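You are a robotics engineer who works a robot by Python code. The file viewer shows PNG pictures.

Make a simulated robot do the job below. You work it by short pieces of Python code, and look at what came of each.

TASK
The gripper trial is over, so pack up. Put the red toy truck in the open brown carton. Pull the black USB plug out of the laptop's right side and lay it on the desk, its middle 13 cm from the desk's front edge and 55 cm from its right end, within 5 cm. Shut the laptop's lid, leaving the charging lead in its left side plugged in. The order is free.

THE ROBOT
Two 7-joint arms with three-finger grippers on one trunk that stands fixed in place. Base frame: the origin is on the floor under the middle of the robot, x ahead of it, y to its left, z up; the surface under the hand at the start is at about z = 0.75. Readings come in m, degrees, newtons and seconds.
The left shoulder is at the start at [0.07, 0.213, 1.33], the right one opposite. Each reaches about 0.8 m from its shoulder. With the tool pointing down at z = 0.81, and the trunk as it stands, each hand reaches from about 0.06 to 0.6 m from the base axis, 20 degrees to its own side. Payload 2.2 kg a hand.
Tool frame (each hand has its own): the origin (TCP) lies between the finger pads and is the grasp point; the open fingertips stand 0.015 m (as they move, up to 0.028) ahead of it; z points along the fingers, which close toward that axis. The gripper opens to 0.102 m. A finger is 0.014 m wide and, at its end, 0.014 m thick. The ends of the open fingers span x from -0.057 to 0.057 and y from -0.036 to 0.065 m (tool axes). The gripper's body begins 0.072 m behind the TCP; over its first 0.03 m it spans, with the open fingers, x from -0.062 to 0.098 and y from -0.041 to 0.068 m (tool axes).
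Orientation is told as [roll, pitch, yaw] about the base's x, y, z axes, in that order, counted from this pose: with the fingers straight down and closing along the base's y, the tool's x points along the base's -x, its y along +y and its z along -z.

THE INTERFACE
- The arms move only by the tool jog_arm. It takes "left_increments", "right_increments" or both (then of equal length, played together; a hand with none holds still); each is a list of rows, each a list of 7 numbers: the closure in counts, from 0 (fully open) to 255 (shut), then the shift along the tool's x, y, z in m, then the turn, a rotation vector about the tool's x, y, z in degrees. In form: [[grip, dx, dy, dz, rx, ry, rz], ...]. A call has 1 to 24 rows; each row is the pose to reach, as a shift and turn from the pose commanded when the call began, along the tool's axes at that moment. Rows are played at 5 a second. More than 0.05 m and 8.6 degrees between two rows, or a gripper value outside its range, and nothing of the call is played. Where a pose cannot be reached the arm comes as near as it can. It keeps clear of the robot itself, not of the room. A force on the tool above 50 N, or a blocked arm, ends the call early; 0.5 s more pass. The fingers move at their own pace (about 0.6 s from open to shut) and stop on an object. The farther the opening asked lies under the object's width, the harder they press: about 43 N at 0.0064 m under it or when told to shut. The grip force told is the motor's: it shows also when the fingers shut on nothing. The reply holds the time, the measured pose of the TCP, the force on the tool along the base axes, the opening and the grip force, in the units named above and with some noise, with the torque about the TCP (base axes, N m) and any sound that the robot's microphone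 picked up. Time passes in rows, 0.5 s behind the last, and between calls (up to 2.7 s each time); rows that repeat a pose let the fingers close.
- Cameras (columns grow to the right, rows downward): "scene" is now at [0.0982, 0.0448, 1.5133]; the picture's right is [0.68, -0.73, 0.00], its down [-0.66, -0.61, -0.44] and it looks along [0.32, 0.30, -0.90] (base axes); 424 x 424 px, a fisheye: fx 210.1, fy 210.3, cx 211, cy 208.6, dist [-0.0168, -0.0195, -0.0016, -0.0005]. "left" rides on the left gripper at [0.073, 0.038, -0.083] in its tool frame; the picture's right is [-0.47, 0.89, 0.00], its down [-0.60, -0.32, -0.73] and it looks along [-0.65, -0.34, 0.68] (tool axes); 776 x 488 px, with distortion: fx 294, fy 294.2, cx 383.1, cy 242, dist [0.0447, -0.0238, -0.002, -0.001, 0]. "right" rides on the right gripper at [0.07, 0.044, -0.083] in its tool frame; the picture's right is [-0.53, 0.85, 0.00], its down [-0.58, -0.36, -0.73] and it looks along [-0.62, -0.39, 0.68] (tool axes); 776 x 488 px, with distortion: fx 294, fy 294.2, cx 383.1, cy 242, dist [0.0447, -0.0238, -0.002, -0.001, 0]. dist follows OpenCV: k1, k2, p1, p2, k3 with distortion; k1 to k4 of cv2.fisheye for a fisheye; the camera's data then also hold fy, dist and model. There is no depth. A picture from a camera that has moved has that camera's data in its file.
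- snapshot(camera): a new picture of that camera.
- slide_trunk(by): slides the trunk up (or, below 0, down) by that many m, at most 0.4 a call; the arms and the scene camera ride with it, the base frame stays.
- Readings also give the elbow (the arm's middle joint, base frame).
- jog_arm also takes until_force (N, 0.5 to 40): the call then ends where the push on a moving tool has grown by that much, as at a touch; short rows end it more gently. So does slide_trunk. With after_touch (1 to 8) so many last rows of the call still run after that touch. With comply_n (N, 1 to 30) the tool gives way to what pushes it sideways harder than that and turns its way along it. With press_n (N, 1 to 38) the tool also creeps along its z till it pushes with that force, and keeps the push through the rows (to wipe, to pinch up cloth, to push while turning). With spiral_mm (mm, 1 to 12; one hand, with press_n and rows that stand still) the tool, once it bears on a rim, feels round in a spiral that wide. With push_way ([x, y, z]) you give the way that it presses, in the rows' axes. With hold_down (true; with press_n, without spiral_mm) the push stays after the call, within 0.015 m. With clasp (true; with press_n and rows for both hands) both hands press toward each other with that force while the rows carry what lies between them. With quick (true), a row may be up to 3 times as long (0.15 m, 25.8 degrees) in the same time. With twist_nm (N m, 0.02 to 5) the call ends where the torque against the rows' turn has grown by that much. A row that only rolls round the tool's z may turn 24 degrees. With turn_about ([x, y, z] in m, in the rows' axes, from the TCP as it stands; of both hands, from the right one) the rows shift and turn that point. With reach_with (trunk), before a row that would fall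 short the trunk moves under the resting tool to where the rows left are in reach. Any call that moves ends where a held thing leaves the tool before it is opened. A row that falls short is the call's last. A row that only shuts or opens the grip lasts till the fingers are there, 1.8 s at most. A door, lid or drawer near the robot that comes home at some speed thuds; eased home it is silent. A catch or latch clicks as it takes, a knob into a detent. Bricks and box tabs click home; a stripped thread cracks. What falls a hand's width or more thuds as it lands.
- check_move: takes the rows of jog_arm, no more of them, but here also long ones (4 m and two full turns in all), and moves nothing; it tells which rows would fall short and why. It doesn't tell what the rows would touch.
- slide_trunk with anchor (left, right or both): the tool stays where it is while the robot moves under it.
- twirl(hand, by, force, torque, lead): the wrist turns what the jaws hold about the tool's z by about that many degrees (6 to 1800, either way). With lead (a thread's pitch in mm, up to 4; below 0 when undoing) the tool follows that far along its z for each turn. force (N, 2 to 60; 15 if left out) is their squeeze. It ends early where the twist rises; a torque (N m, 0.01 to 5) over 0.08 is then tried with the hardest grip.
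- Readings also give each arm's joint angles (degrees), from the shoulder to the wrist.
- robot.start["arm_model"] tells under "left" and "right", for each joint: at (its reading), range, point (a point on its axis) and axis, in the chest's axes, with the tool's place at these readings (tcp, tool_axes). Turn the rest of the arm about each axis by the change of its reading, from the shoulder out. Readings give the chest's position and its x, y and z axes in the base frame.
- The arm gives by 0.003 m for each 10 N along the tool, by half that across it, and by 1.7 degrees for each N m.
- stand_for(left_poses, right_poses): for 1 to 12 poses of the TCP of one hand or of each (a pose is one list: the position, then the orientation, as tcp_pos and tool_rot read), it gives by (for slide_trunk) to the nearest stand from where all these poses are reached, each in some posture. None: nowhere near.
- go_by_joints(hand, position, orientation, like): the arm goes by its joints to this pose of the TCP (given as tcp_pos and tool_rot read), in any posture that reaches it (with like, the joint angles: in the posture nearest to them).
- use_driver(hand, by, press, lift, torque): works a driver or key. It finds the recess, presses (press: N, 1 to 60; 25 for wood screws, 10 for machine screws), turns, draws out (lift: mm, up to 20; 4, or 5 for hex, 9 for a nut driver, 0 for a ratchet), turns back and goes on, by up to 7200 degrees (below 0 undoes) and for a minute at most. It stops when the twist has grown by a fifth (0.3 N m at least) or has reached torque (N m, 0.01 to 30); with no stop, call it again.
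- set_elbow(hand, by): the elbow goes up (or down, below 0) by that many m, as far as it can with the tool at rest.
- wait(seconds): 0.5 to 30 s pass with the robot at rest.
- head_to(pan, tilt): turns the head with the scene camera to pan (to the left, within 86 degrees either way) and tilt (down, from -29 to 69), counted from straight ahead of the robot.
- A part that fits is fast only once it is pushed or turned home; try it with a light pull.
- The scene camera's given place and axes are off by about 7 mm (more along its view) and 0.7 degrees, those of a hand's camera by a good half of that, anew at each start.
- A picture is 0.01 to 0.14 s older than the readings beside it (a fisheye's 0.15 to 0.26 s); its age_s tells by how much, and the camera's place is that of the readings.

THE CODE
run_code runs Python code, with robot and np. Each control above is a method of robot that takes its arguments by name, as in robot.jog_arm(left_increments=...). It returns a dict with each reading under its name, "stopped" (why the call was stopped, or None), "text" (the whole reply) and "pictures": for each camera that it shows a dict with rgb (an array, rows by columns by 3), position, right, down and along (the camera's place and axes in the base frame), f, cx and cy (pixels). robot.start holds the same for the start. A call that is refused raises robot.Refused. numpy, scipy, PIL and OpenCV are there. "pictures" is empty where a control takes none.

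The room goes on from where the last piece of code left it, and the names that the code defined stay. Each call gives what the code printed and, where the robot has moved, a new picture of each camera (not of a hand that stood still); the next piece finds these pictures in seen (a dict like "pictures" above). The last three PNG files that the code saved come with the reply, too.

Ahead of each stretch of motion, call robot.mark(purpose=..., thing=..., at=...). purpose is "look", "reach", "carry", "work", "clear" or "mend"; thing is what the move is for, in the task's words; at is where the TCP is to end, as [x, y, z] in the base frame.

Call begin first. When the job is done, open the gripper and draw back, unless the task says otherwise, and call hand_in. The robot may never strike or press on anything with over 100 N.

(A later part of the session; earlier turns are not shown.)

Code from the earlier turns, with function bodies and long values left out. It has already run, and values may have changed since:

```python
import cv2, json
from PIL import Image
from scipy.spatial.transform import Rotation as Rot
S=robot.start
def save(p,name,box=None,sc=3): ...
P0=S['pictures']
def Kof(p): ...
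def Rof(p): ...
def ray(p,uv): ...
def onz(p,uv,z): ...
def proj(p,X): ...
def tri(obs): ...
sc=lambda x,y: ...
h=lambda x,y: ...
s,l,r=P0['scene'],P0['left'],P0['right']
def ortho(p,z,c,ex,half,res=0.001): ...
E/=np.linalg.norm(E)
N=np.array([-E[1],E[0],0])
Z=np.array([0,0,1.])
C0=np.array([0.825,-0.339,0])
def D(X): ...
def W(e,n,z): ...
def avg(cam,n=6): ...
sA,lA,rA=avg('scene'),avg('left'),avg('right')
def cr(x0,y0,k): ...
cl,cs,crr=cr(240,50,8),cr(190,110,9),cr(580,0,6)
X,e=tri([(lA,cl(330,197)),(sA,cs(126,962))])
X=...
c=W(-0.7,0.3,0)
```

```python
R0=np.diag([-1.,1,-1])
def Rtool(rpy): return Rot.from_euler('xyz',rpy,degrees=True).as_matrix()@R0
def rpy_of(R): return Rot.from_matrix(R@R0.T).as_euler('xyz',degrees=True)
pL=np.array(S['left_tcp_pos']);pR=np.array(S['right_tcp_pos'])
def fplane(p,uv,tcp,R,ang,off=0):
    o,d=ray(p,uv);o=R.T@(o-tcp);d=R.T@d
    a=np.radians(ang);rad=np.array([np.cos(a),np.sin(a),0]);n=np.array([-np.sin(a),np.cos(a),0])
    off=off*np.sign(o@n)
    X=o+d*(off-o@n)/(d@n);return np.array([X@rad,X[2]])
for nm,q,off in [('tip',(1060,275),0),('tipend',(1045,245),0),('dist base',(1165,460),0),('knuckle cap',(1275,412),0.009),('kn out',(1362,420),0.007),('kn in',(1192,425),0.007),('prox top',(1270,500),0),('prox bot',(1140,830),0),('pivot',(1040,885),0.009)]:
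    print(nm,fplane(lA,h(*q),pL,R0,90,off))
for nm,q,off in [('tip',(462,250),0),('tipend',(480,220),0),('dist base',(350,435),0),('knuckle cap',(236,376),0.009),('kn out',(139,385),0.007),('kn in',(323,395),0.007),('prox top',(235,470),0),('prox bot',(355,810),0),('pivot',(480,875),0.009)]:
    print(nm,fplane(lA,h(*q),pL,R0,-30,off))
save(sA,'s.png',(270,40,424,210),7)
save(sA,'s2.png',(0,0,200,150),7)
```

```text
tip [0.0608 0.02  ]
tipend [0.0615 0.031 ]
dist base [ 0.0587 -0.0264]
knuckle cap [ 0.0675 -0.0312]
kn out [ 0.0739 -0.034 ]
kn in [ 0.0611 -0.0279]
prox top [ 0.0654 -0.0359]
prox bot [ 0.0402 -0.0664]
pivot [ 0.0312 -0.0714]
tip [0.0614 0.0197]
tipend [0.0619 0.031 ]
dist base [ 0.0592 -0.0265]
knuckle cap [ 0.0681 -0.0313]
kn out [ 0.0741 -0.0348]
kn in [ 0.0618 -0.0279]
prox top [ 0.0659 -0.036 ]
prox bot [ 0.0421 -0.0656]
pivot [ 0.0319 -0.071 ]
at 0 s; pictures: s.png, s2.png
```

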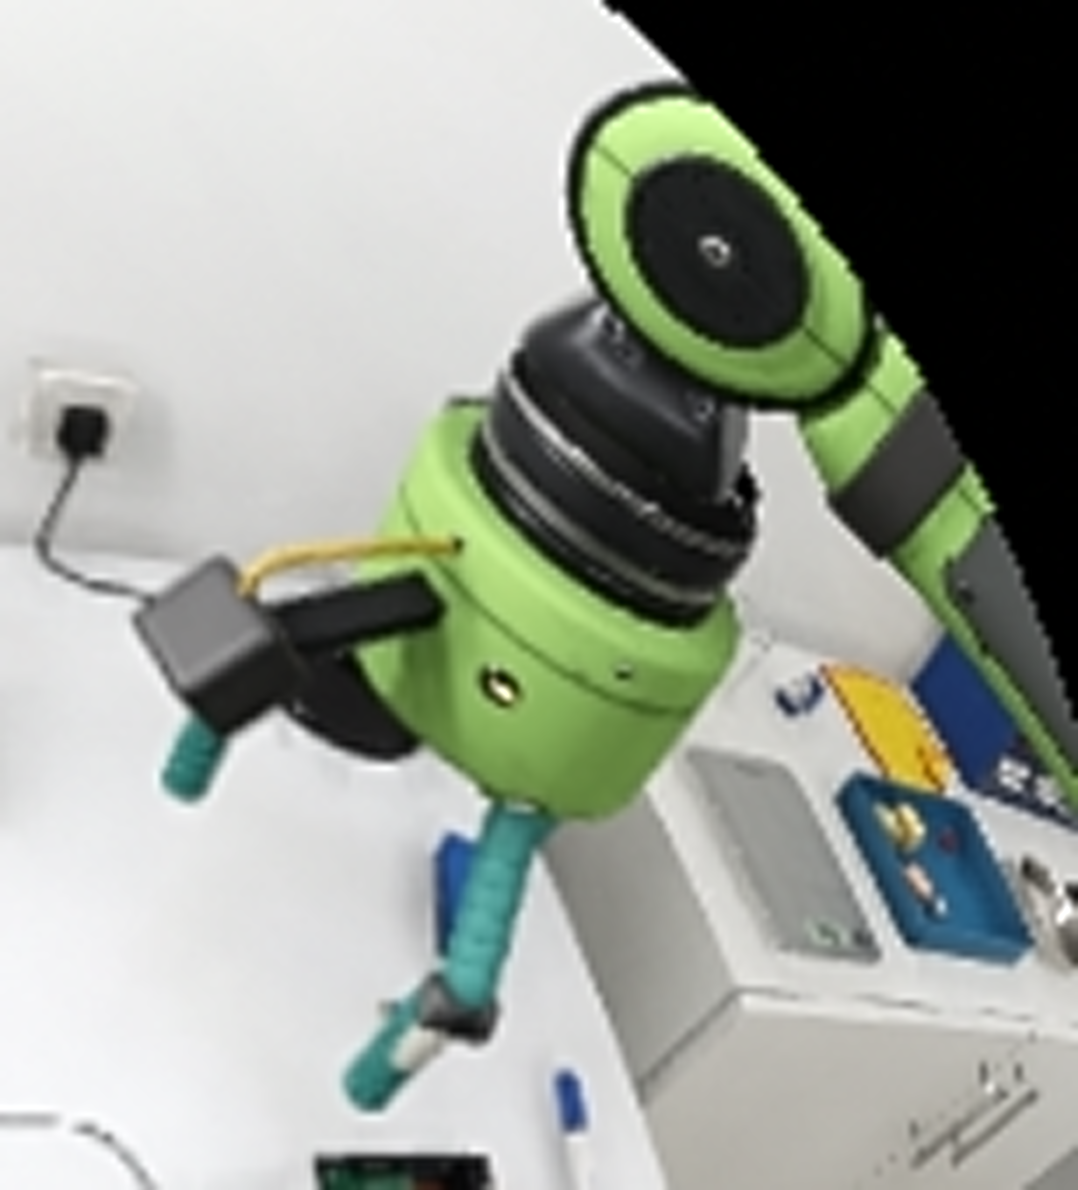

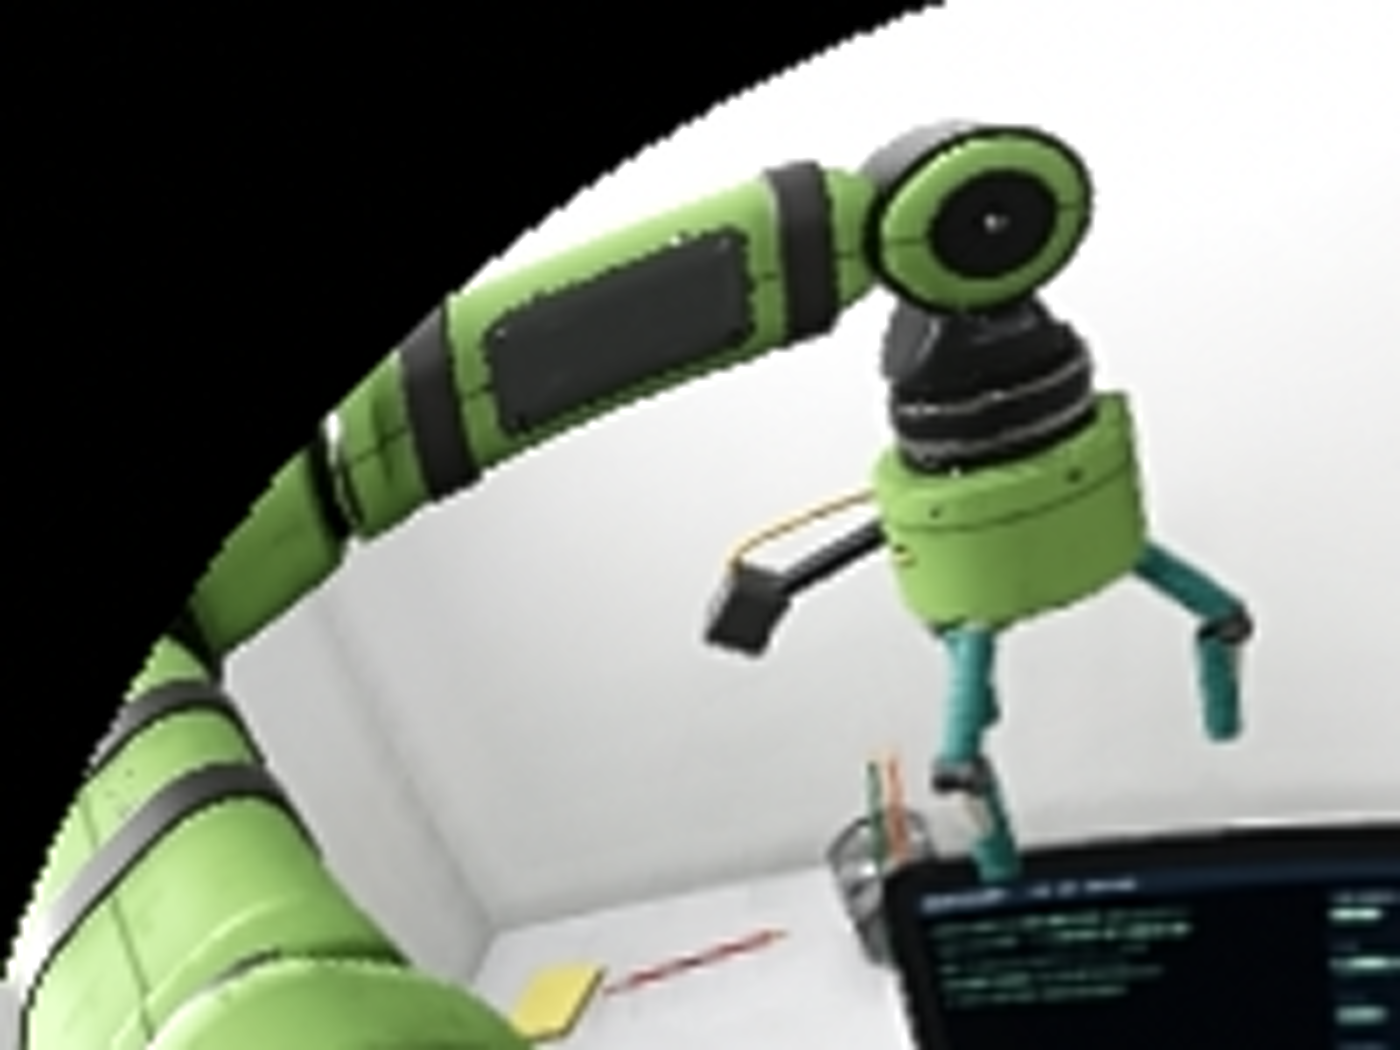

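```python
cc=W(-0.607,0.445,0.79);print(cc)
sh=np.array([0.07,0.2133,0]);dv=(cc-sh)*[1,1,0];dv/=np.linalg.norm(dv)
ax=np.cross(dv,Z)
for t in (18,22,24,26,28,30,34,40):
    R=Rot.from_rotvec(ax*np.radians(t)).as_matrix()@Rtool([0,0,-65])
    wr=cc-0.2135*R[:,2]
    try:
        o=robot.stand_for(left_poses=[list(cc)+list(rpy_of(R))]);print(t,np.linalg.norm((wr-sh)[:2]).round(4),wr,o['text'])
    except robot.Refused as e: print(t,e)
AM=S['arm_model']
def fk(q,hand='left'):
    m=AM[hand];Rr=np.eye(3);t=np.zeros(3);pts=[]
    for i in range(7):
        p=np.array(m['point'][i]);a=np.array(m['axis'][i]);a/=np.linalg.norm(a)
        pts.append(Rr@p+t)
        Ri=Rot.from_rotvec(a*np.radians(q[i]-m['at'][i])).as_matrix()
        t=Rr@(p-Ri@p)+t;Rr=Rr@Ri
    return Rr@np.array(m['tcp'])+t,Rr@np.array(m['tool_axes']).T,np.array(pts)
for q4 in (2,10,15,20,25,30,40):
    q=list(AM['left']['at']);q[3]=q4;p=fk(q)[2];print(q4,np.linalg.norm(p[5]-p[1]))
```

```text
[0.7127 0.4052 0.79  ]
18 0.6047 [0.6494 0.3863 0.9931] by: None
22 0.5907 [0.636  0.3823 0.988 ] by: None
24 0.5839 [0.6295 0.3804 0.985 ] by: None
26 0.5771 [0.623  0.3784 0.9819] by: None
28 0.5705 [0.6166 0.3765 0.9785] by: None
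30 0.564 [0.6104 0.3747 0.9749] by: None
34 0.5513 [0.5983 0.3711 0.967 ] by: -0.4
40 0.5335 [0.5812 0.3659 0.9536] by: -0.4
2 0.5809807066495739
10 0.5828658182768957
15 0.5826042672936359
20 0.5812354384580174
25 0.5787619497691169
30 0.5751885322779265
40 0.564771345458926
at 0 s; pictures: scene
```

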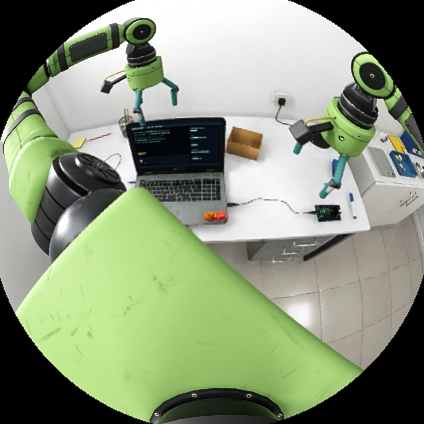

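```python
def rowof(p0,Ra,p,R,g):
    return [float(g)]+[float(v) for v in Ra.T@(np.array(p)-p0)]+[float(v) for v in Rot.from_matrix(Ra.T@R).as_rotvec(degrees=True)]
for t in (22,24,26,28,30,32,34):
    R=Rot.from_rotvec(ax*np.radians(t)).as_matrix()@Rtool([0,0,-65])
    p=cc+[0,0,0.35]
    wr=p-0.2135*R[:,2]
    o=robot.check_move(left_increments=[rowof(pL,R0,p,R,0)]);print(t,np.linalg.norm((wr-sh)[:2]).round(4),o['text'])
print({k:v for k,v in o.items() if k!='pictures'})
```

```text
22 0.5907 left hand would fall short: row 1 (row 1: the arm is stretched; short by 0.011 m and 2.0 degrees; no clear posture reaches the last pose from here; it does with the tool turned by [12.0, -27.0, 2.0] degrees about the base axes; with reach_with the robot looks for a place from which the rows are in reach)
24 0.5839 every row is in reach
26 0.5771 every row is in reach
28 0.5705 every row is in reach
30 0.564 every row is in reach
32 0.5576 every row is in reach
34 0.5513 every row is in reach
{'stopped': None, 'text': 'every row is in reach', 'every row is in reach': ''}
at 0 s; pictures: scene
```

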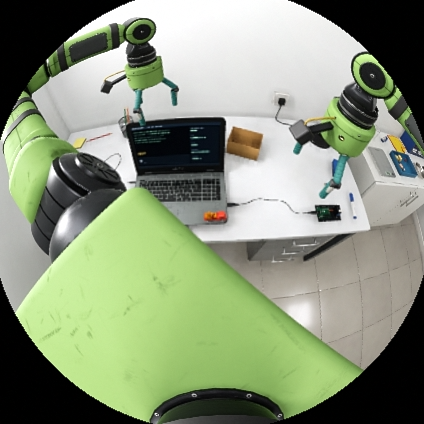

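```python
from scipy.optimize import minimize
def hand_spheres(Rf):
    out=[]
    kr=Rf+0.009;kz=-0.072+np.sqrt(0.054**2-(kr-0.032)**2)
    for a in np.radians([90,-30,210]):
        u=np.array([np.cos(a),np.sin(a),0])
        for t in np.linspace(0,1,6): out.append([*(u*Rf+Z*(kz+0.004+t*0.035)),0.007])
        out.append([*(u*kr+Z*kz),0.010])
        for t in np.linspace(0,1,7): out.append([*(u*(0.032+t*(kr-0.032))+Z*(-0.072+t*(kz+0.072))),0.008])
    for zz in (-0.076,-0.09,-0.105,-0.125):
        for a in np.radians(np.arange(0,360,15)):
            rr=0.045+0.006*np.cos(3*(a-np.pi/2))-0.004
            out.append([rr*np.cos(a),rr*np.sin(a),zz,0.004])
    out+= [[0.081,0.042,-0.091,0.02],[0.055,0.029,-0.105,0.01],[0,0,-0.16,0.04],[0,0,-0.2135,0.048]]
    return np.array(out)
def boxd(P,c,Rb,hf):
    q=np.abs((P-c)@Rb)-hf
    return np.linalg.norm(np.maximum(q,0),axis=1)+np.minimum(q.max(1),0)
def rz(d): return Rot.from_euler('z',d,degrees=True).as_matrix()
def ry(d): return Rot.from_euler('y',d,degrees=True).as_matrix()
def rx(d): return Rot.from_euler('x',d,degrees=True).as_matrix()
RD=np.array([E,N,Z]).T
CAR=dict(c=W(-0.607,0.445,0.75),R=RD@rz(-20.2),hx=0.074,hy=0.0538,H=0.08)
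def carton_d(P):
    c,Rc,hx,hy,H=[CAR[k] for k in('c','R','hx','hy','H')];ds=[]
    for s_ in(1,-1):
        ds.append(boxd(P,c+Rc@[s_*hx,0,H/2],Rc,[.0015,hy,H/2]));ds.append(boxd(P,c+Rc@[0,s_*hy,H/2],Rc,[hx,.0015,H/2]))
    return np.min(ds,0)
def lid_d(P,ang=109):
    Rl=RD@rx(180-ang)
    return boxd(P,W(-0.905,0.305,0.772)+Rl@[0,0.123,0],Rl,[0.196,0.125,0.004])
TP=np.array([[x,y,z] for x in(-.041,0,.041) for y in(-.014,.014) for z in(0,.033)])
HS1,HS2=hand_spheres(0.028),hand_spheres(0.034)
def place(x,pitch,shz=1.03):
    Rt=CAR['R']@rz(x[3])@ry(x[5])@rx(x[4]);pt=CAR['c']+CAR['R']@(np.array(x[:3])/100)
    Rg=ry(pitch)@R0;pg=np.array([0,-0.007,0.003+0.024*abs(np.sin(np.radians(pitch)))])-0.028*Rg[:,2]
    R=Rt@Rg;p=pt+Rt@pg
    T=TP@Rt.T+pt;H=HS2[:,:3]@R.T+p
    wr=p-0.2135*R[:,2]
    return dict(R=R,p=p,cl=np.r_[carton_d(T),carton_d(H)-HS2[:,3]],lid=(lid_d(H)-HS2[:,3]).min(),low=T[:,2]-0.753,reach=np.linalg.norm(wr-[0.07,0.2133,shz]))
for pitch in (0,10,20):
  for yaw in (0,-20,-40,-60):
    f=lambda x:x[2]+0.0015*(x[4]**2+x[5]**2)
    def con(x):
        o=place(x,pitch);return np.r_[o['cl']-0.007,o['lid']-0.025,o['low'],0.572-o['reach']]*100
    rs=minimize(f,[0,0,3,yaw,20,0],constraints=dict(type='ineq',fun=con),bounds=[(-4,4),(-3,3),(0,9),(yaw-.1,yaw+.1),(-35,35),(-30,30)],method='SLSQP')
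    o=place(rs.x,pitch);print(pitch,yaw,rs.success,rs.x.round(1),'low',o['low'].min().round(3),'lid',o['lid'].round(3))
```

```text
0 0 True [ 0.1  2.   3.1  0.  28.   0. ] low 0.022 lid 0.025
0 -20 False [ -1.8   1.3   5.9 -20.1  35.   30. ] low 0.029 lid 0.026
0 -40 True [  4.    0.2   8.4 -39.9  25.5   5.8] low 0.07 lid 0.025
0 -60 True [ -1.4   0.8   7.1 -60.1  10.   23.3] low 0.049 lid 0.025
10 0 True [-2.2  2.2  3.2 -0.1 28.5 -4.4] low 0.02 lid 0.027
10 -20 False [  0.    0.2   3.5 -20.1  23.6   0.3] low 0.026 lid 0.031
10 -40 False [  2.4   0.4   3.3 -40.1  29.8   0.3] low 0.023 lid 0.002
10 -60 False [  0.6   0.4   3.  -60.    9.5  12.8] low 0.016 lid 0.037
20 0 True [-2.3  1.   5.1 -0.1 28.3 -4.5] low 0.038 lid 0.045
20 -20 False [  0.    0.    3.  -20.1  20.   -0. ] low 0.022 lid 0.053
20 -40 False [  2.5   1.1   4.  -40.1  35.   16.5] low 0.018 lid 0.042
20 -60 False [  0.    0.5   1.6 -59.9  24.   10.2] low 0.0 lid -0.001
at 0 s; pictures: none, as the robot has not moved
```

```python
from scipy.optimize import differential_evolution
import time
t0=time.time()
for pitch,yb in ((0,(-15,15)),(0,(-110,-30)),(12,(-110,-30)),(20,(-110,-30))):
    def f(x):
        o=place(x,pitch,1.0)
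        v=np.r_[o['cl'].min()-0.007,o['lid']-0.025,o['low'].min(),0.574-o['reach']]*100
        return x[2]+0.0015*(x[4]**2+x[5]**2)+20*np.maximum(-v,0).sum()
    rs=differential_evolution(f,[(-4,4),(-3,3),(0,6),yb,(-10,35),(-20,30)],maxiter=60,popsize=10,seed=1,polish=False)
    o=place(rs.x,pitch,1.0);print(pitch,rs.x.round(1),'low',o['low'].min().round(3),'lid',o['lid'].round(3),'cl',o['cl'].min().round(4),o['reach'].round(3),time.time()-t0)
```

```text
0 [ 0.   1.8  3.1  0.2 26.8  0.3] low 0.021 lid 0.026 cl 0.0071 0.574 1.0307352542877197
0 [  2.5  -3.    1.6 -66.1   8.8  14.7] low 0.0 lid 0.034 cl 0.0057 0.57 2.0766289234161377
12 [  1.8  -3.    0.8 -65.7   5.7   5. ] low 0.0 lid 0.043 cl 0.0062 0.568 3.099564790725708
20 [ -2.6   2.4   5.1 -85.8  -8.9  11.3] low 0.038 lid 0.038 cl 0.0071 0.574 4.149191379547119
at 0 s; pictures: none, as the robot has not moved
```

```python
def place(x,pitch,shz=1.0,flip=False,gx=0):
    Rt=CAR['R']@rz(x[3])@ry(x[5])@rx(x[4]);pt=CAR['c']+CAR['R']@(np.array(x[:3])/100)
    Rg=ry(pitch)@rz(180*flip)@R0;pg=np.array([gx,0.007 if flip else -0.007,0.003+0.024*abs(np.sin(np.radians(pitch)))])-0.028*Rg[:,2]
    R=Rt@Rg;p=pt+Rt@pg
    T=TP@Rt.T+pt;H=HS2[:,:3]@R.T+p
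    Tc=np.abs((T-CAR['c'])@CAR['R'])
    wr=p-0.2135*R[:,2]
    return dict(R=R,p=p,cl=np.r_[CAR['hx']-.0015-Tc[:,0],CAR['hy']-.0015-Tc[:,1],carton_d(H)-HS2[:,3]],lid=(lid_d(H)-HS2[:,3]).min(),low=T[:,2]-0.753,reach=np.linalg.norm(wr-[0.07,0.2133,shz]))
for flip in (0,1):
 for pitch,yb in ((0,(-20,20)),(0,(-110,-20)),(12,(-110,-10)),(20,(-110,-10))):
    def f(x):
        o=place(x,pitch,1.0,flip)
        v=np.r_[o['cl'].min()-0.006,o['lid']-0.025,o['low'].min(),0.576-o['reach']]*100
        return x[2]+0.0015*(x[4]**2+x[5]**2)+20*np.maximum(-v,0).sum()
    rs=differential_evolution(f,[(-4,4),(-3,3),(0,6),yb,(-10,35),(-20,30)],maxiter=150,popsize=12,seed=1,polish=False)
    o=place(rs.x,pitch,1.0,flip);print(flip,pitch,rs.x.round(1),'low',o['low'].min().round(3),'lid',o['lid'].round(3),'cl',o['cl'].min().round(4),o['reach'].round(3),np.degrees(np.arccos(-o['R'][2,2])).round(1))
```

```text
0 0 [ 0.3  2.   2.3 -0.3 26.8 -0.2] low 0.013 lid 0.025 cl 0.006 0.576 26.8
0 0 [ -2.1   2.2   5.3 -20.   23.5  15.5] low 0.033 lid 0.025 cl 0.0054 0.576 27.9
0 12 [  -0.3    0.4    5.  -110.    -9.6   10.7] low 0.037 lid 0.025 cl 0.006 0.576 24.6
0 20 [  -0.4    0.3    4.5 -109.9   -9.9    2.6] low 0.038 lid 0.025 cl 0.006 0.576 24.6
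1 0 [ 0.3  2.4  3.9 -0.  31.1 -0.8] low 0.028 lid 0.025 cl 0.006 0.576 31.1
1 0 [ -1.8   0.8   2.3 -57.3  11.1  24. ] low 0.0 lid 0.025 cl 0.006 0.576 26.3
1 12 [ -2.6   0.5   2.4 -59.9   8.2  12.2] low 0.011 lid 0.025 cl 0.006 0.576 25.6
1 20 [ -3.    0.4   2.2 -60.5   7.    4.9] low 0.014 lid 0.027 cl 0.006 0.576 25.8
at 0 s; pictures: none, as the robot has not moved
```

```python
from scipy.spatial.transform import Slerp, RotationSpline
from scipy.interpolate import PchipInterpolator, CubicSpline
last=S
def cur(): return np.array(last['left_tcp_pos']),Rtool(last['left_tool_rot'])
def cnt(w): return float(np.clip(255*(1-w/0.1),0,255))
G=0
def path(wps,step=0.035,astep=7.0,ease=True,nmin=2,start=None):
    p0,Ra=start or cur();ps=[p0]+[np.array(w[0]) for w in wps];Rs=[Ra]+[w[1] for w in wps];gs=[G]+[w[2] for w in wps]
    d=[max(np.linalg.norm(ps[i+1]-ps[i])/step,np.degrees(Rot.from_matrix(Rs[i].T@Rs[i+1]).magnitude())/astep,0.2) for i in range(len(wps))]
    T=np.r_[0,np.cumsum(d)];n=max(nmin,int(np.ceil(T[-1]*(1.15 if ease else 1))))
    u=np.arange(1,n+1)/n
    if ease:
        a=0.13;f=lambda u:np.where(u<a,u*u/(2*a),np.where(u>1-a,1-a-(1-u)**2/(2*a),u-a/2))/(1-a);u=f(u)
    t=np.clip(u*T[-1],0,T[-1])
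    P=PchipInterpolator(T,np.array(ps)@RD)(t)@RD.T;RR=Slerp(T,Rot.from_matrix(Rs))(t).as_matrix();g=np.interp(t,T,gs)
    return [(P[i],RR[i],round(g[i])) for i in range(n)]
def rows_of(pl):
    p0,Ra=cur();return [rowof(p0,Ra,*w) for w in pl]
def rep():
    p,R=cur();print('stopped:',last['stopped'],'| t',last['time_s'],'tcp',p,'desk',D(p),'rot',last['left_tool_rot'],'\n F(desk)',np.array(last['left_force'])@RD,'T',last['left_ft_torque'],'w',last['left_width'],'gf',last['left_gripper_force'],'\n q',last['left_joint angles'],'elbow',last['left_elbow'],'chest',last['chest position'])
    for k in last:
        if k not in S: print(' ',k,last[k])
def play(pl,**kw):
    global last,G
    last=robot.jog_arm(left_increments=rows_of(pl),**kw);G=pl[-1][2];rep()
def chk(pl): print(len(pl),robot.check_move(left_increments=rows_of(pl))['text'])
Rt0=RD@R0
pre=W(-0.765,0.076,0.865)
robot.mark(purpose='reach',thing='red toy truck',at=[float(v) for v in pre])
last=robot.slide_trunk(by=-0.30);rep()
mid=robot.snapshot(camera='left')['pictures']['left']
pl=path([(pre,Rt0,cnt(0.075))]);chk(pl)
```

```text
stopped: None | t 4.5 tcp [0.3233 0.4556 0.8967] desk [-0.9172  0.2044  0.8967] rot [0.0, 0.0, 0.0] 
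 F(desk) [-0.0029  0.9899  0.2   ] T [0.03, -0.03, -0.02] w 0.0999 gf 0.0 
 q [28.6, 110.9, -27.4, 115.3, 107.7, -84.8, 14.7] elbow [0.0459, 0.499, 1.1232] chest [0.0005, -0.0007, 1.0314]
8 every row is in reach
at 4 s; pictures: scene, right, left
```

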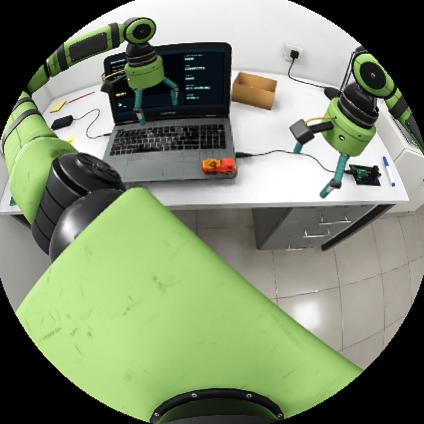

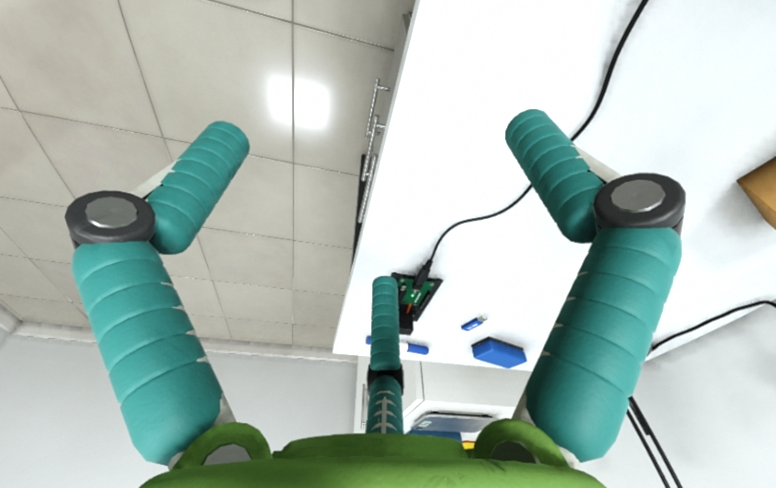

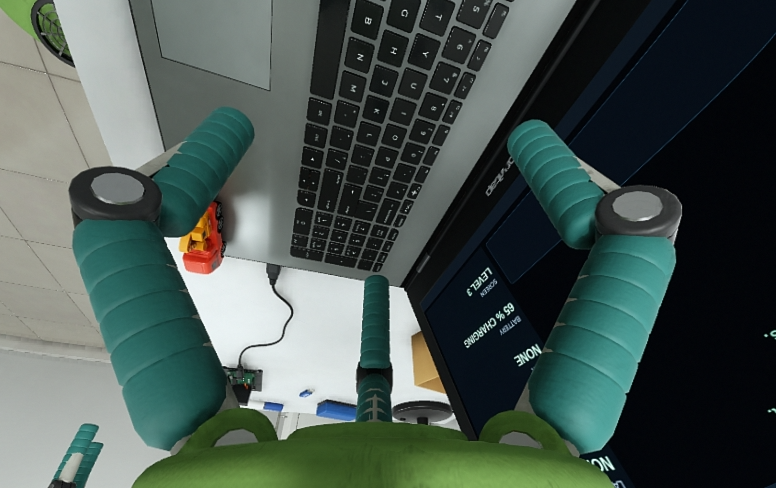

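```python
sB,lB,rB=avg('scene'),avg('left'),avg('right')
print('desk corner',tri([(rA,h(691,500)),(rB,(333,353))]))
print('cab',D(tri([(lA,cl(293,575)),(lB,(198,262))])[0]))
print('hinge',D(tri([(lA,h(795,318)),(lB,(403,288))])[0]))
play(pl)
lC=avg('left');sC=avg('scene')
save(sB,'s.png',(30,30,310,220),5)
save(lC,'l.png',None,2)
```

```text
desk corner (array([ 0.8168, -0.3321,  0.7515]), [0.0009, 0.0009])
cab [-0.7306  0.0794  0.7986]
hinge [-0.7088  0.2984  0.7693]
stopped: None | t 6.7 tcp [0.3386 0.2573 0.863 ] desk [-0.7658  0.0754  0.863 ] rot [0.1, 0.2, -45.4] 
 F(desk) [ 0.423   0.4255 -0.2   ] T [0.0, 0.0, 0.01] w 0.0759 gf 0.1 
 q [-26.5, 123.4, 26.8, 134.8, 109.5, -67.2, 10.8] elbow [0.171, 0.4588, 1.1781] chest [0.0004, -0.0005, 1.0309]
  left joints allow a turn about the tool's z of [180.0, -170.0]
at 7 s; pictures: scene, left, s.png, l.png
```

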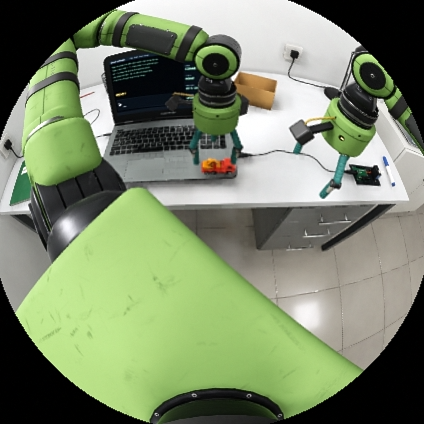

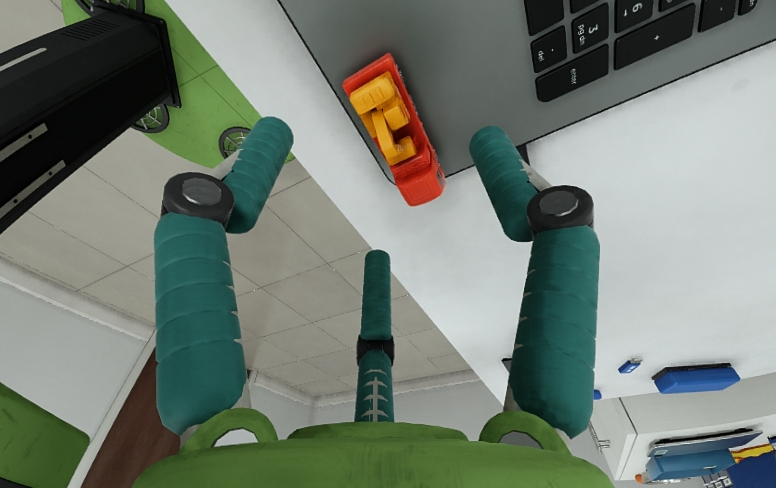

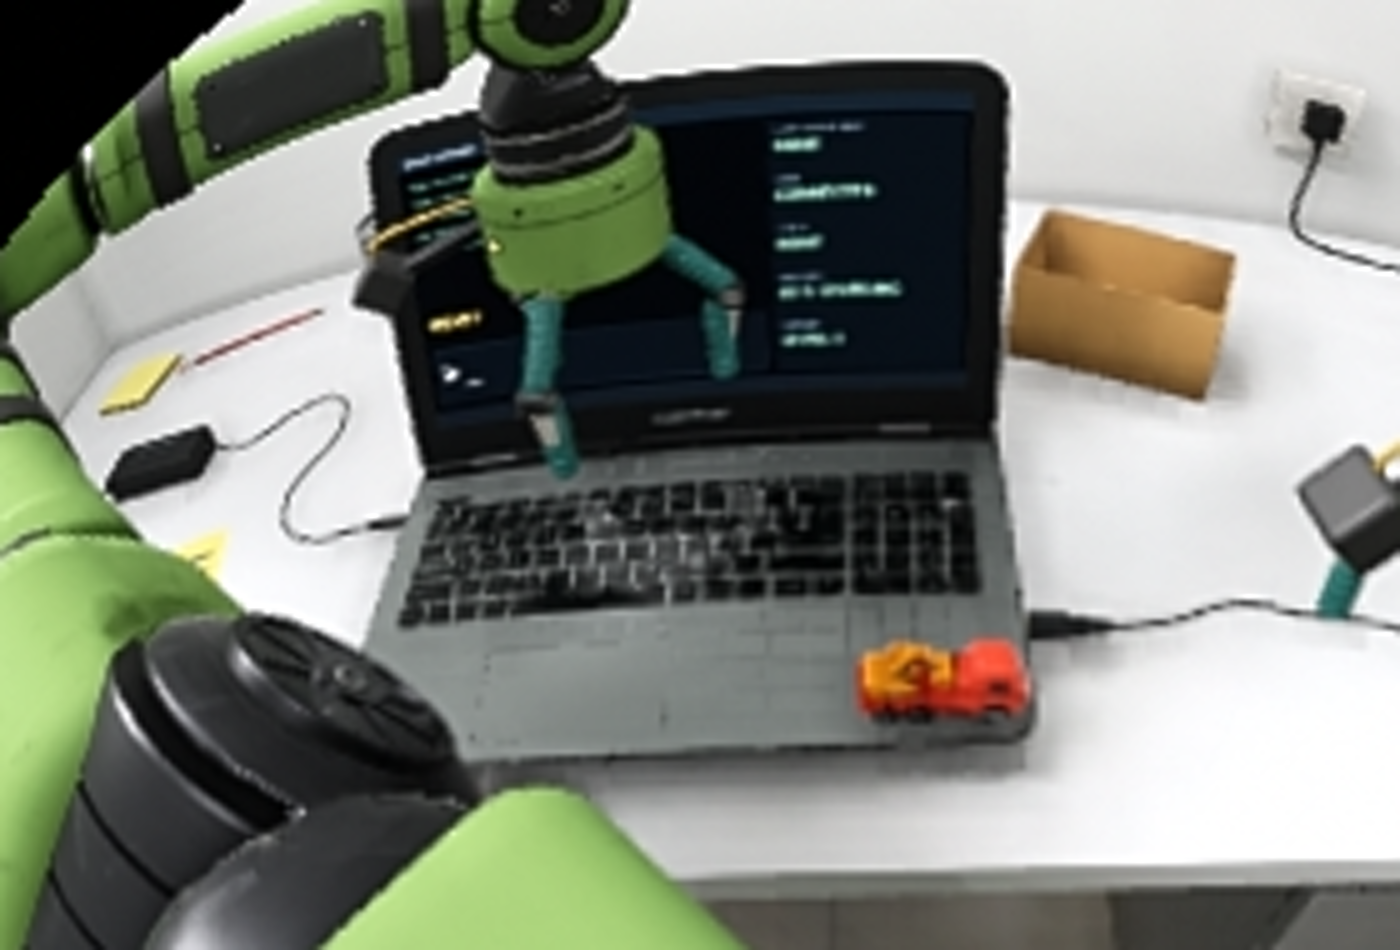

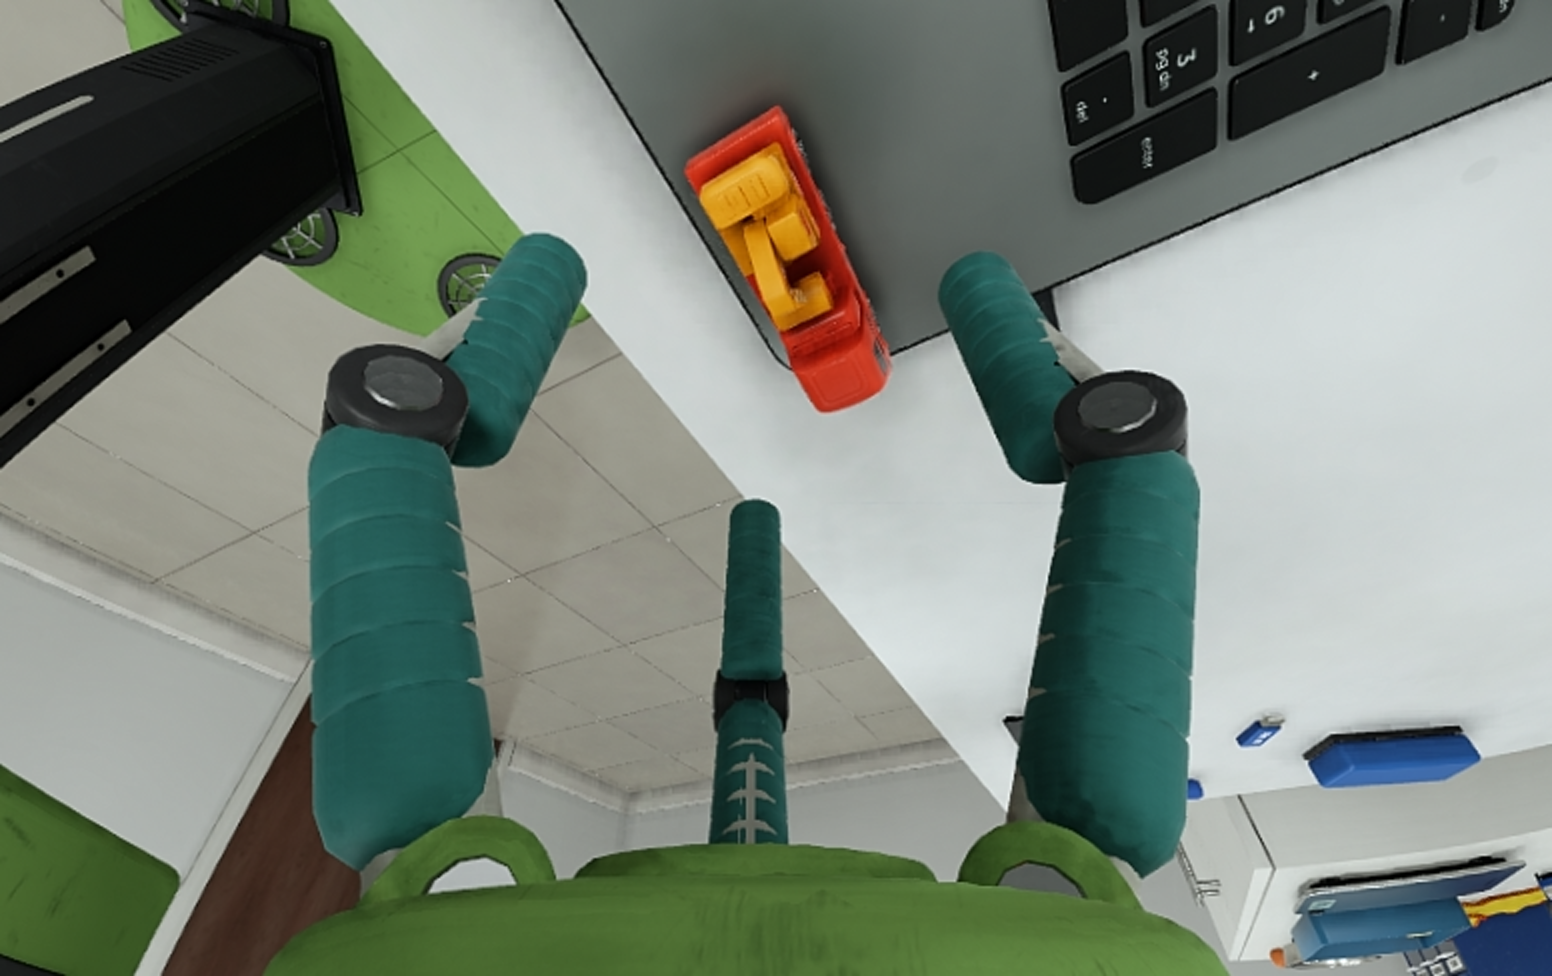

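```python
from scipy.optimize import least_squares
tracks={}
def match_plane(ps,e,n,z,half=0.013,res=0.0004,srch=0.008,thr=0.75):
    c=W(e,n,z);obs=[]
    uv=proj(ps[0],c)[0]
    if not(15<uv[0]<760 and 15<uv[1]<470): return []
    T=cv2.cvtColor(ortho(ps[0],z,c,E,(half,half),res),cv2.COLOR_RGB2GRAY);obs=[(ps[0],uv)]
    for p in ps[1:]:
        I=cv2.cvtColor(ortho(p,z,c,E,(half+srch,half+srch),res),cv2.COLOR_RGB2GRAY)
        m=cv2.matchTemplate(cv2.GaussianBlur(I,(0,0),2),cv2.GaussianBlur(T,(0,0),1.5),cv2.TM_CCOEFF_NORMED);_,v,_,(x,y)=cv2.minMaxLoc(m)
        if v>thr and 0<x<m.shape[1]-1 and 0<y<m.shape[0]-1:
            uv=proj(p,W(e+x*res-srch,n-(y*res-srch),z))[0]
            if 15<uv[0]<760 and 25<uv[1]<470: obs.append((p,uv))
    return obs if len(obs)>1 else []
for e in (-0.732,-0.75,-0.768,-0.80,-0.85,-0.89,-0.92):
    for n in (0.16,0.18,0.2,0.22,0.24,0.258):
        o=match_plane([lA,lB,lC],e,n,0.771,thr=0.82)
        if o: tracks[f'k{e}_{n}']=o
print(len(tracks),[len(v) for v in tracks.values()])
cb=cr(30,30,5)
tracks.update(dict(
 corner=[(sA,sc(1279,636)),(lA,h(491,617)),(rA,h(691,500)),(rB,(333,353))],
 pen=[(sA,sc(1219,590)),(lA,h(528,597)),(rA,h(745,465))],
 stick=[(lA,h(647,580)),(rA,h(895,431)),(rB,(470,324.5)),(lC,h(1256,735))],
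 FRt=[(sA,cs(622,352)),(rA,crr(272,567)),(sB,cb(1226,312))],
 BRt=[(sA,cs(660,217)),(rA,crr(467,789)),(lA,h(879,521)),(sB,cb(1237,254))],
 BLt=[(sA,cs(388,148)),(rA,crr(1097,308)),(lA,h(979,451)),(sB,cb(1050,209))],
 FLt=[(sA,cs(340,286)),(rA,crr(935,-5)),(sB,cb(1015,264))],
 FRb=[(sA,cs(603,458)),(rA,crr(118,461)),(lA,h(807,437)),(sB,cb(1205,400)),(rB,(737,181)),(lB,(411.5,335))],
 hinge=[(sA,sc(695,408)),(lA,h(795,318)),(lB,(403,288)),(sB,cb(994,434))],
 usbend=[(sA,cs(443,855)),(lA,cl(576,862)),(sB,cb(1113,626))],
 kbFR=[(sA,cs(274,812)),(lA,cl(690,615)),(sB,cb(984,592)),(lC,h(1076,207))],
 socket=[(sA,sc(927,126)),(sB,cb(1324,122)),(lA,h(983,648)),(rA,h(1405,463))]))
def camname(p):
    if p['model']=='fisheye': return 0
    return 2 if any(p is q for q in (rA,rB)) else 1
def fix(p,x=None):
    x=(CAL if x is None else x).reshape(3,6)[camname(p)];Rc=Rof(p);q=dict(p)
    q['position']=np.array(p['position'])+Rc@x[:3];Rn=Rc@Rot.from_rotvec(x[3:]).as_matrix()
    q['right'],q['down'],q['along']=Rn.T;return q
sig=np.array([[.004,.004,.007,.007,.007,.007],[.0025,.0025,.004,.004,.004,.004],[.0025,.0025,.004,.004,.004,.004]]).ravel()
def BA():
    global CAL,PT
    ks=list(tracks);X0=np.array([tri(tracks[k])[0] for k in ks]);views={}
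    for i,k in enumerate(ks):
        for p,uv in tracks[k]: views.setdefault(id(p),[p,[],[]]);views[id(p)][1].append(i);views[id(p)][2].append(uv)
    def res(x):
        X=x[18:].reshape(-1,3);r=[x[:18]/sig]
        for p,ii,uv in views.values(): r.append(((proj(fix(p,x[:18]),X[ii])-np.array(uv))/0.6).ravel())
        return np.concatenate(r)
    o=least_squares(res,np.r_[np.zeros(18),X0.ravel()],loss='soft_l1',x_scale=0.003)
    CAL=o.x[:18];PT=dict(zip(ks,o.x[18:].reshape(-1,3)))
    print(CAL.reshape(3,6),'rms px',np.sqrt(np.mean(o.fun[18:]**2))*.6)
    sd=np.sqrt(np.diag(np.linalg.inv(o.jac.T@o.jac)));print(sd[:18].reshape(3,6))
    for k in ks:
        if not k.startswith('k-'): print(k,D(PT[k]),[float(np.linalg.norm(proj(fix(p),PT[k])[0]-uv).round(1)) for p,uv in tracks[k]])
    print('keys z',np.round([PT[k][2] for k in ks if k.startswith('k-')],4))
BA()
Image.fromarray(ortho(fix(lC),0.786,W(-0.76,0.085,0),E,(0.07,0.05),0.00012)).save('l.png')
```

```text
37 [3, 3, 3, 3, 2, 3, 2, 2, 2, 2, 2, 3, 2, 2, 2, 2, 2, 2, 2, 2, 2, 2, 2, 2, 2, 2, 2, 2, 2, 2, 2, 2, 2, 2, 2, 2, 2]
[[-0.0023 -0.0021  0.0179 -0.005   0.0072 -0.0068]
 [ 0.0016  0.0049  0.0017  0.008  -0.0056 -0.0026]
 [ 0.0015 -0.0002  0.0028 -0.0056 -0.0021 -0.0015]] rms px 0.20636046661185078
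[[0.0029 0.0031 0.0044 0.0036 0.0038 0.0041]
 [0.0012 0.0025 0.0023 0.0019 0.0027 0.0025]
 [0.0024 0.0022 0.0029 0.003  0.0035 0.0028]]
corner [-0.0045  0.0001  0.7521] [0.2, 0.1, 0.3, 0.2]
pen [-0.1018  0.0607  0.7613] [0.1, 0.2, 0.1]
stick [-0.1938  0.2337  0.7516] [0.3, 1.1, 0.4, 0.1]
FRt [-0.5538  0.3624  0.8374] [1.1, 0.2, 0.1]
BRt [-0.5136  0.4727  0.8269] [0.5, 0.1, 0.5, 0.3]
BLt [-0.6536  0.5191  0.8298] [0.2, 0.2, 0.1, 0.8]
FLt [-0.6896  0.4141  0.8347] [0.5, 0.1, 0.1]
FRb [-0.55    0.3704  0.7491] [0.4, 0.5, 0.2, 0.8, 0.3, 0.2]
hinge [-0.7098  0.2953  0.7724] [0.8, 1.4, 0.3, 0.4]
usbend [-0.6563  0.1396  0.7613] [0.5, 0.2, 0.1]
kbFR [-0.7299  0.1574  0.7692] [0.5, 0.3, 0.8, 0.1]
socket [-0.3781  0.6815  0.8881] [0.4, 0.1, 0.0, 0.0]
keys z [0.773  0.7731 0.7722 0.7716 0.7717 0.7725 0.7717 0.7721 0.772  0.7712
 0.7711 0.7726 0.7724 0.7722 0.7721 0.7713 0.7712 0.7721 0.7719 0.7717
 0.7714 0.7715 0.772  0.7722 0.772  0.7719 0.7715 0.7713 0.7715 0.7722
 0.772  0.7719 0.7718 0.7717 0.7716 0.7717 0.7717]
at 7 s; pictures: l.png
```

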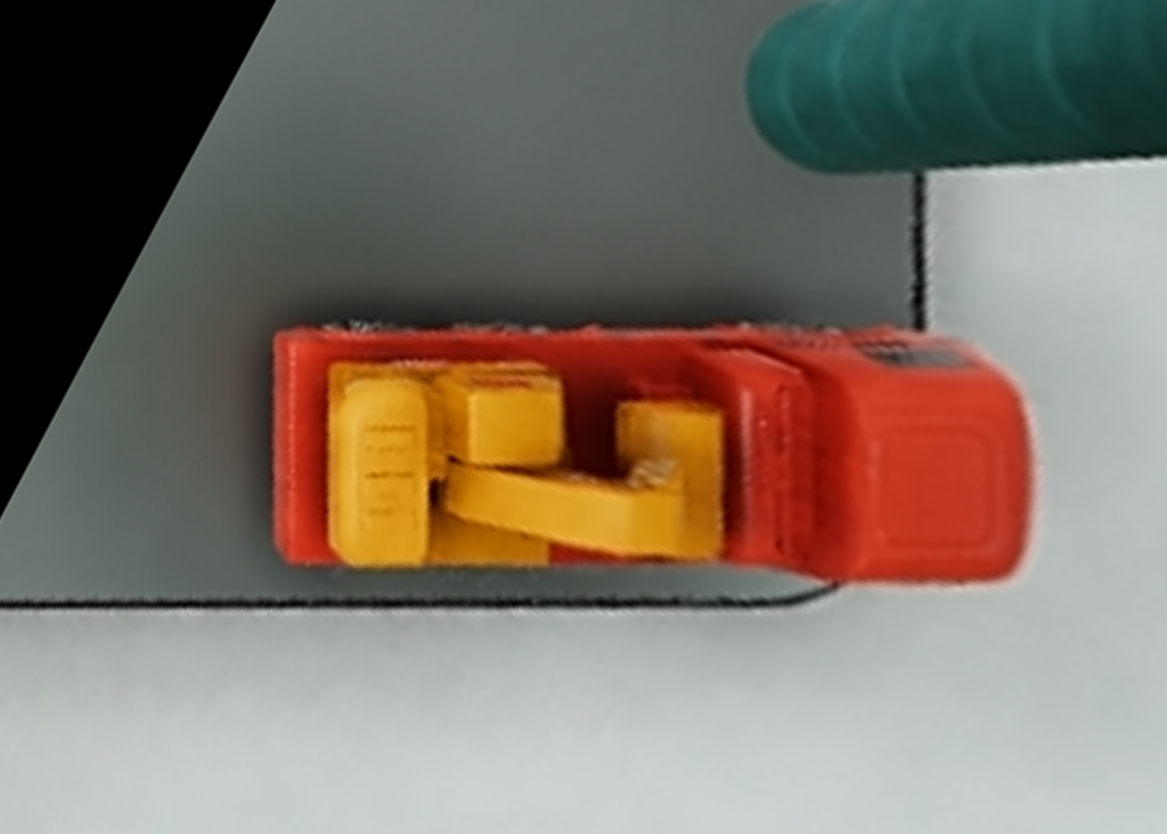

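```python
gp=W(-0.7575,0.0743,0.8025)
robot.mark(purpose='reach',thing='red toy truck',at=[float(v) for v in gp])
pl=path([(W(-0.758,0.0745,0.835),Rt0,cnt(0.07)),(gp,Rt0,cnt(0.066))],step=0.02)
pl+=[(gp,Rt0,round(cnt(w))) for w in (0.056,0.046,0.036)]
play(pl)
```

```text
stopped: None | t 8.8 tcp [0.3435 0.2516 0.8018] desk [-0.7583  0.0749  0.8018] rot [-0.3, 0.0, -45.0] 
 F(desk) [-0.2833  0.1406 -0.1   ] T [-0.02, -0.05, -0.01] w 0.0367 gf 10.4 
 q [-38.2, 127.2, 24.4, 134.9, 98.7, -56.5, 17.2] elbow [0.211, 0.4443, 1.1668] chest [0.0006, -0.0007, 1.0309]
  left_mean force [-0.09, 0.18, 0.06]
  right_mean force [0.1, -0.09, -0.39]
  left joints allow a turn about the tool's z of [190.0, -160.0]
at 9 s; pictures: scene, left
```

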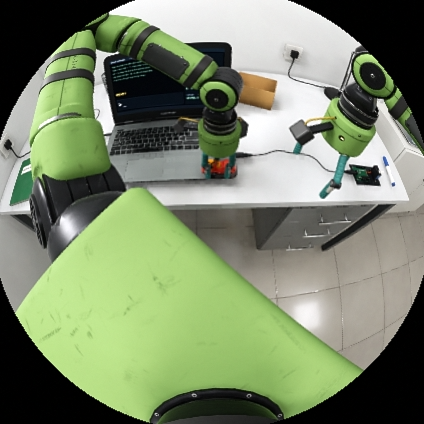

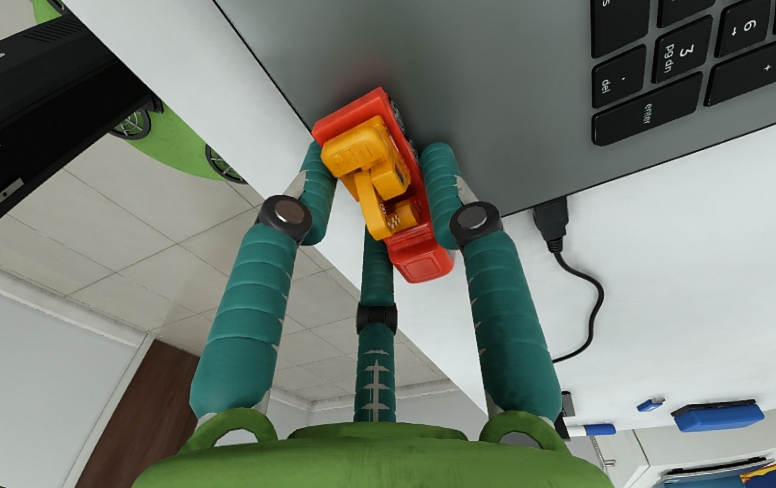

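```python
lD=avg('left')
save(lD,'l.png',(500,170,630,290),8)
for e in (-0.735,-0.75):
    for n in (0.16,0.18,0.2):
        o=match_plane([lC,lD,lA],e,n,0.7715,thr=0.8)
        if o: tracks[f'k{e}_{n}b']=o
tracks['usbend'].append((lD,(556.5,252)))
BA()
cs4=np.array([D(onz(fix(rA),crr(*q),0.83)) for q in [(272,567),(467,789),(1097,308),(935,-5)]]);print(cs4,cs4.mean(0))
cs5=np.array([D(onz(fix(sB),cb(*q),0.83)) for q in [(1226,312),(1237,254),(1050,209),(1015,264)]]);print(cs5,cs5.mean(0))
CAR['c']=W(*cs4.mean(0)[:2],0.75)
HS1,HS2=hand_spheres(0.026),hand_spheres(0.031)
o=place([1.2,1.8,2.6,0,28,0],0,1.031);print(o['cl'].min(),o['lid'],o['low'].min(),o['reach'],D(o['p']))
Rpl,ppl=o['R'],o['p']
ppre=ppl+CAR['R']@[0.008,-0.012,0.085]
def sl(Ra,Rb,t): return Slerp([0,1],Rot.from_matrix([Ra,Rb]))(t).as_matrix()
g=round(cnt(0.031))
p0,_=cur()
G=g
pl=[(p0,Rt0,g)]+path([(p0+[0,0,0.03],Rt0,g),(W(-0.70,0.12,0.875),sl(Rt0,Rpl,0.15),g),(W(-0.575,0.30,0.895),sl(Rt0,Rpl,0.7),g),(W(-0.57,0.37,0.895),sl(Rt0,Rpl,0.95),g),(ppre,Rpl,g)])
def clear(pl,HS):
    for p,R,g_ in pl:
        H=HS[:,:3]@R.T+p;print(D(p),'lid %.3f carton %.3f reach %.3f'%((lid_d(H)-HS[:,3]).min(),(carton_d(H)-HS[:,3]).min(),np.linalg.norm(p-0.2135*R[:,2]-[0.07,0.2133,1.031])))
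clear(pl,HS1);chk(pl+[(ppl,Rpl,g)])
```

```text
[[-0.005  -0.0054  0.0194 -0.0087  0.0062 -0.0059]
 [-0.0004  0.0046  0.0017  0.0122 -0.0031 -0.0044]
 [ 0.0025 -0.002   0.0022 -0.003  -0.0018 -0.004 ]] rms px 0.2652043951134706
[[0.0032 0.0038 0.0046 0.0042 0.004  0.0042]
 [0.0009 0.0027 0.0025 0.0014 0.0028 0.0027]
 [0.0028 0.0027 0.0029 0.0029 0.0035 0.0032]]
corner [-0.0078  0.0012  0.7498] [0.2, 0.2, 0.1, 0.2]
pen [-0.1047  0.0613  0.7586] [0.2, 0.2, 0.1]
stick [-0.1983  0.2338  0.7501] [0.1, 0.9, 0.5, 0.0]
FRt [-0.5578  0.3609  0.8371] [1.2, 0.2, 0.1]
BRt [-0.518   0.4706  0.8264] [0.5, 0.2, 0.5, 0.2]
BLt [-0.6575  0.5164  0.8298] [0.3, 0.2, 0.1, 0.8]
FLt [-0.6932  0.412   0.8348] [0.4, 0.1, 0.1]
FRb [-0.5537  0.3688  0.7484] [0.5, 0.7, 0.2, 1.0, 0.4, 0.4]
hinge [-0.7133  0.2931  0.7731] [0.6, 1.5, 0.4, 0.3]
usbend [-0.6614  0.1401  0.7662] [1.0, 0.7, 1.1, 0.3]
kbFR [-0.7334  0.1557  0.7716] [0.6, 0.2, 0.8, 0.1]
socket [-0.3831  0.6793  0.8863] [0.3, 0.2, 0.1, 0.0]
keys z [0.7734 0.7736 0.7728 0.7723 0.772  0.773  0.7723 0.7727 0.7725 0.7717
 0.7715 0.7733 0.7732 0.773  0.7728 0.772  0.7718 0.7733 0.7732 0.773
 0.7726 0.7726 0.773  0.7745 0.7743 0.7741 0.7736 0.7733 0.7733 0.7758
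 0.7757 0.7755 0.7751 0.7747 0.7742 0.7757 0.7751 0.776  0.7773 0.7758
 0.7773 0.777  0.777 ]
[[-0.5564  0.3664  0.83  ]
 [-0.5188  0.4671  0.83  ]
 [-0.6577  0.5159  0.83  ]
 [-0.6936  0.4166  0.83  ]] [-0.6066  0.4415  0.83  ]
[[-0.553   0.3729  0.83  ]
 [-0.5196  0.4649  0.83  ]
 [-0.6547  0.5148  0.83  ]
 [-0.6919  0.4196  0.83  ]] [-0.6048  0.4431  0.83  ]
0.004513253195739459 0.03667064506044257 0.016427398120997583 0.569781343328545 [-0.5963  0.4348  0.8001]
[-0.7583  0.0749  0.8018] lid 0.187 carton 0.296 reach 0.277
[-0.7583  0.0749  0.8108] lid 0.189 carton 0.297 reach 0.277
[-0.7583  0.0749  0.8332] lid 0.196 carton 0.299 reach 0.276
[-0.7422  0.0862  0.8549] lid 0.191 carton 0.286 reach 0.292
[-0.713   0.1085  0.8705] lid 0.175 carton 0.259 reach 0.324
[-0.6895  0.1303  0.8777] lid 0.158 carton 0.233 reach 0.350
[-0.6663  0.1537  0.8827] lid 0.143 carton 0.204 reach 0.376
[-0.6424  0.1793  0.8869] lid 0.129 carton 0.172 reach 0.403
[-0.6196  0.2067  0.8902] lid 0.107 carton 0.140 reach 0.431
[-0.5996  0.2356  0.8927] lid 0.086 carton 0.109 reach 0.458
[-0.5844  0.2654  0.8943] lid 0.069 carton 0.082 reach 0.482
[-0.5756  0.2957  0.895 ] lid 0.054 carton 0.060 reach 0.502
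[-0.5721  0.3279  0.895 ] lid 0.043 carton 0.049 reach 0.517
[-0.5701  0.3618  0.895 ] lid 0.041 carton 0.035 reach 0.533
[-0.5755  0.3927  0.8925] lid 0.043 carton 0.031 reach 0.549
[-0.5881  0.4139  0.8871] lid 0.046 carton 0.033 reach 0.557
[-0.5929  0.4208  0.8851] lid 0.047 carton 0.036 reach 0.560
18 left hand would fall short: row 14, 15, 16, 17, 18 (row 14: joint 1, 2 at its end (1 is at the shoulder); short by 0.023 m and 3.0 degrees; another posture of the arm reaches the last pose; with reach_with the robot looks for a place from which the rows are in reach)
at 9 s; pictures: scene, l.png
```

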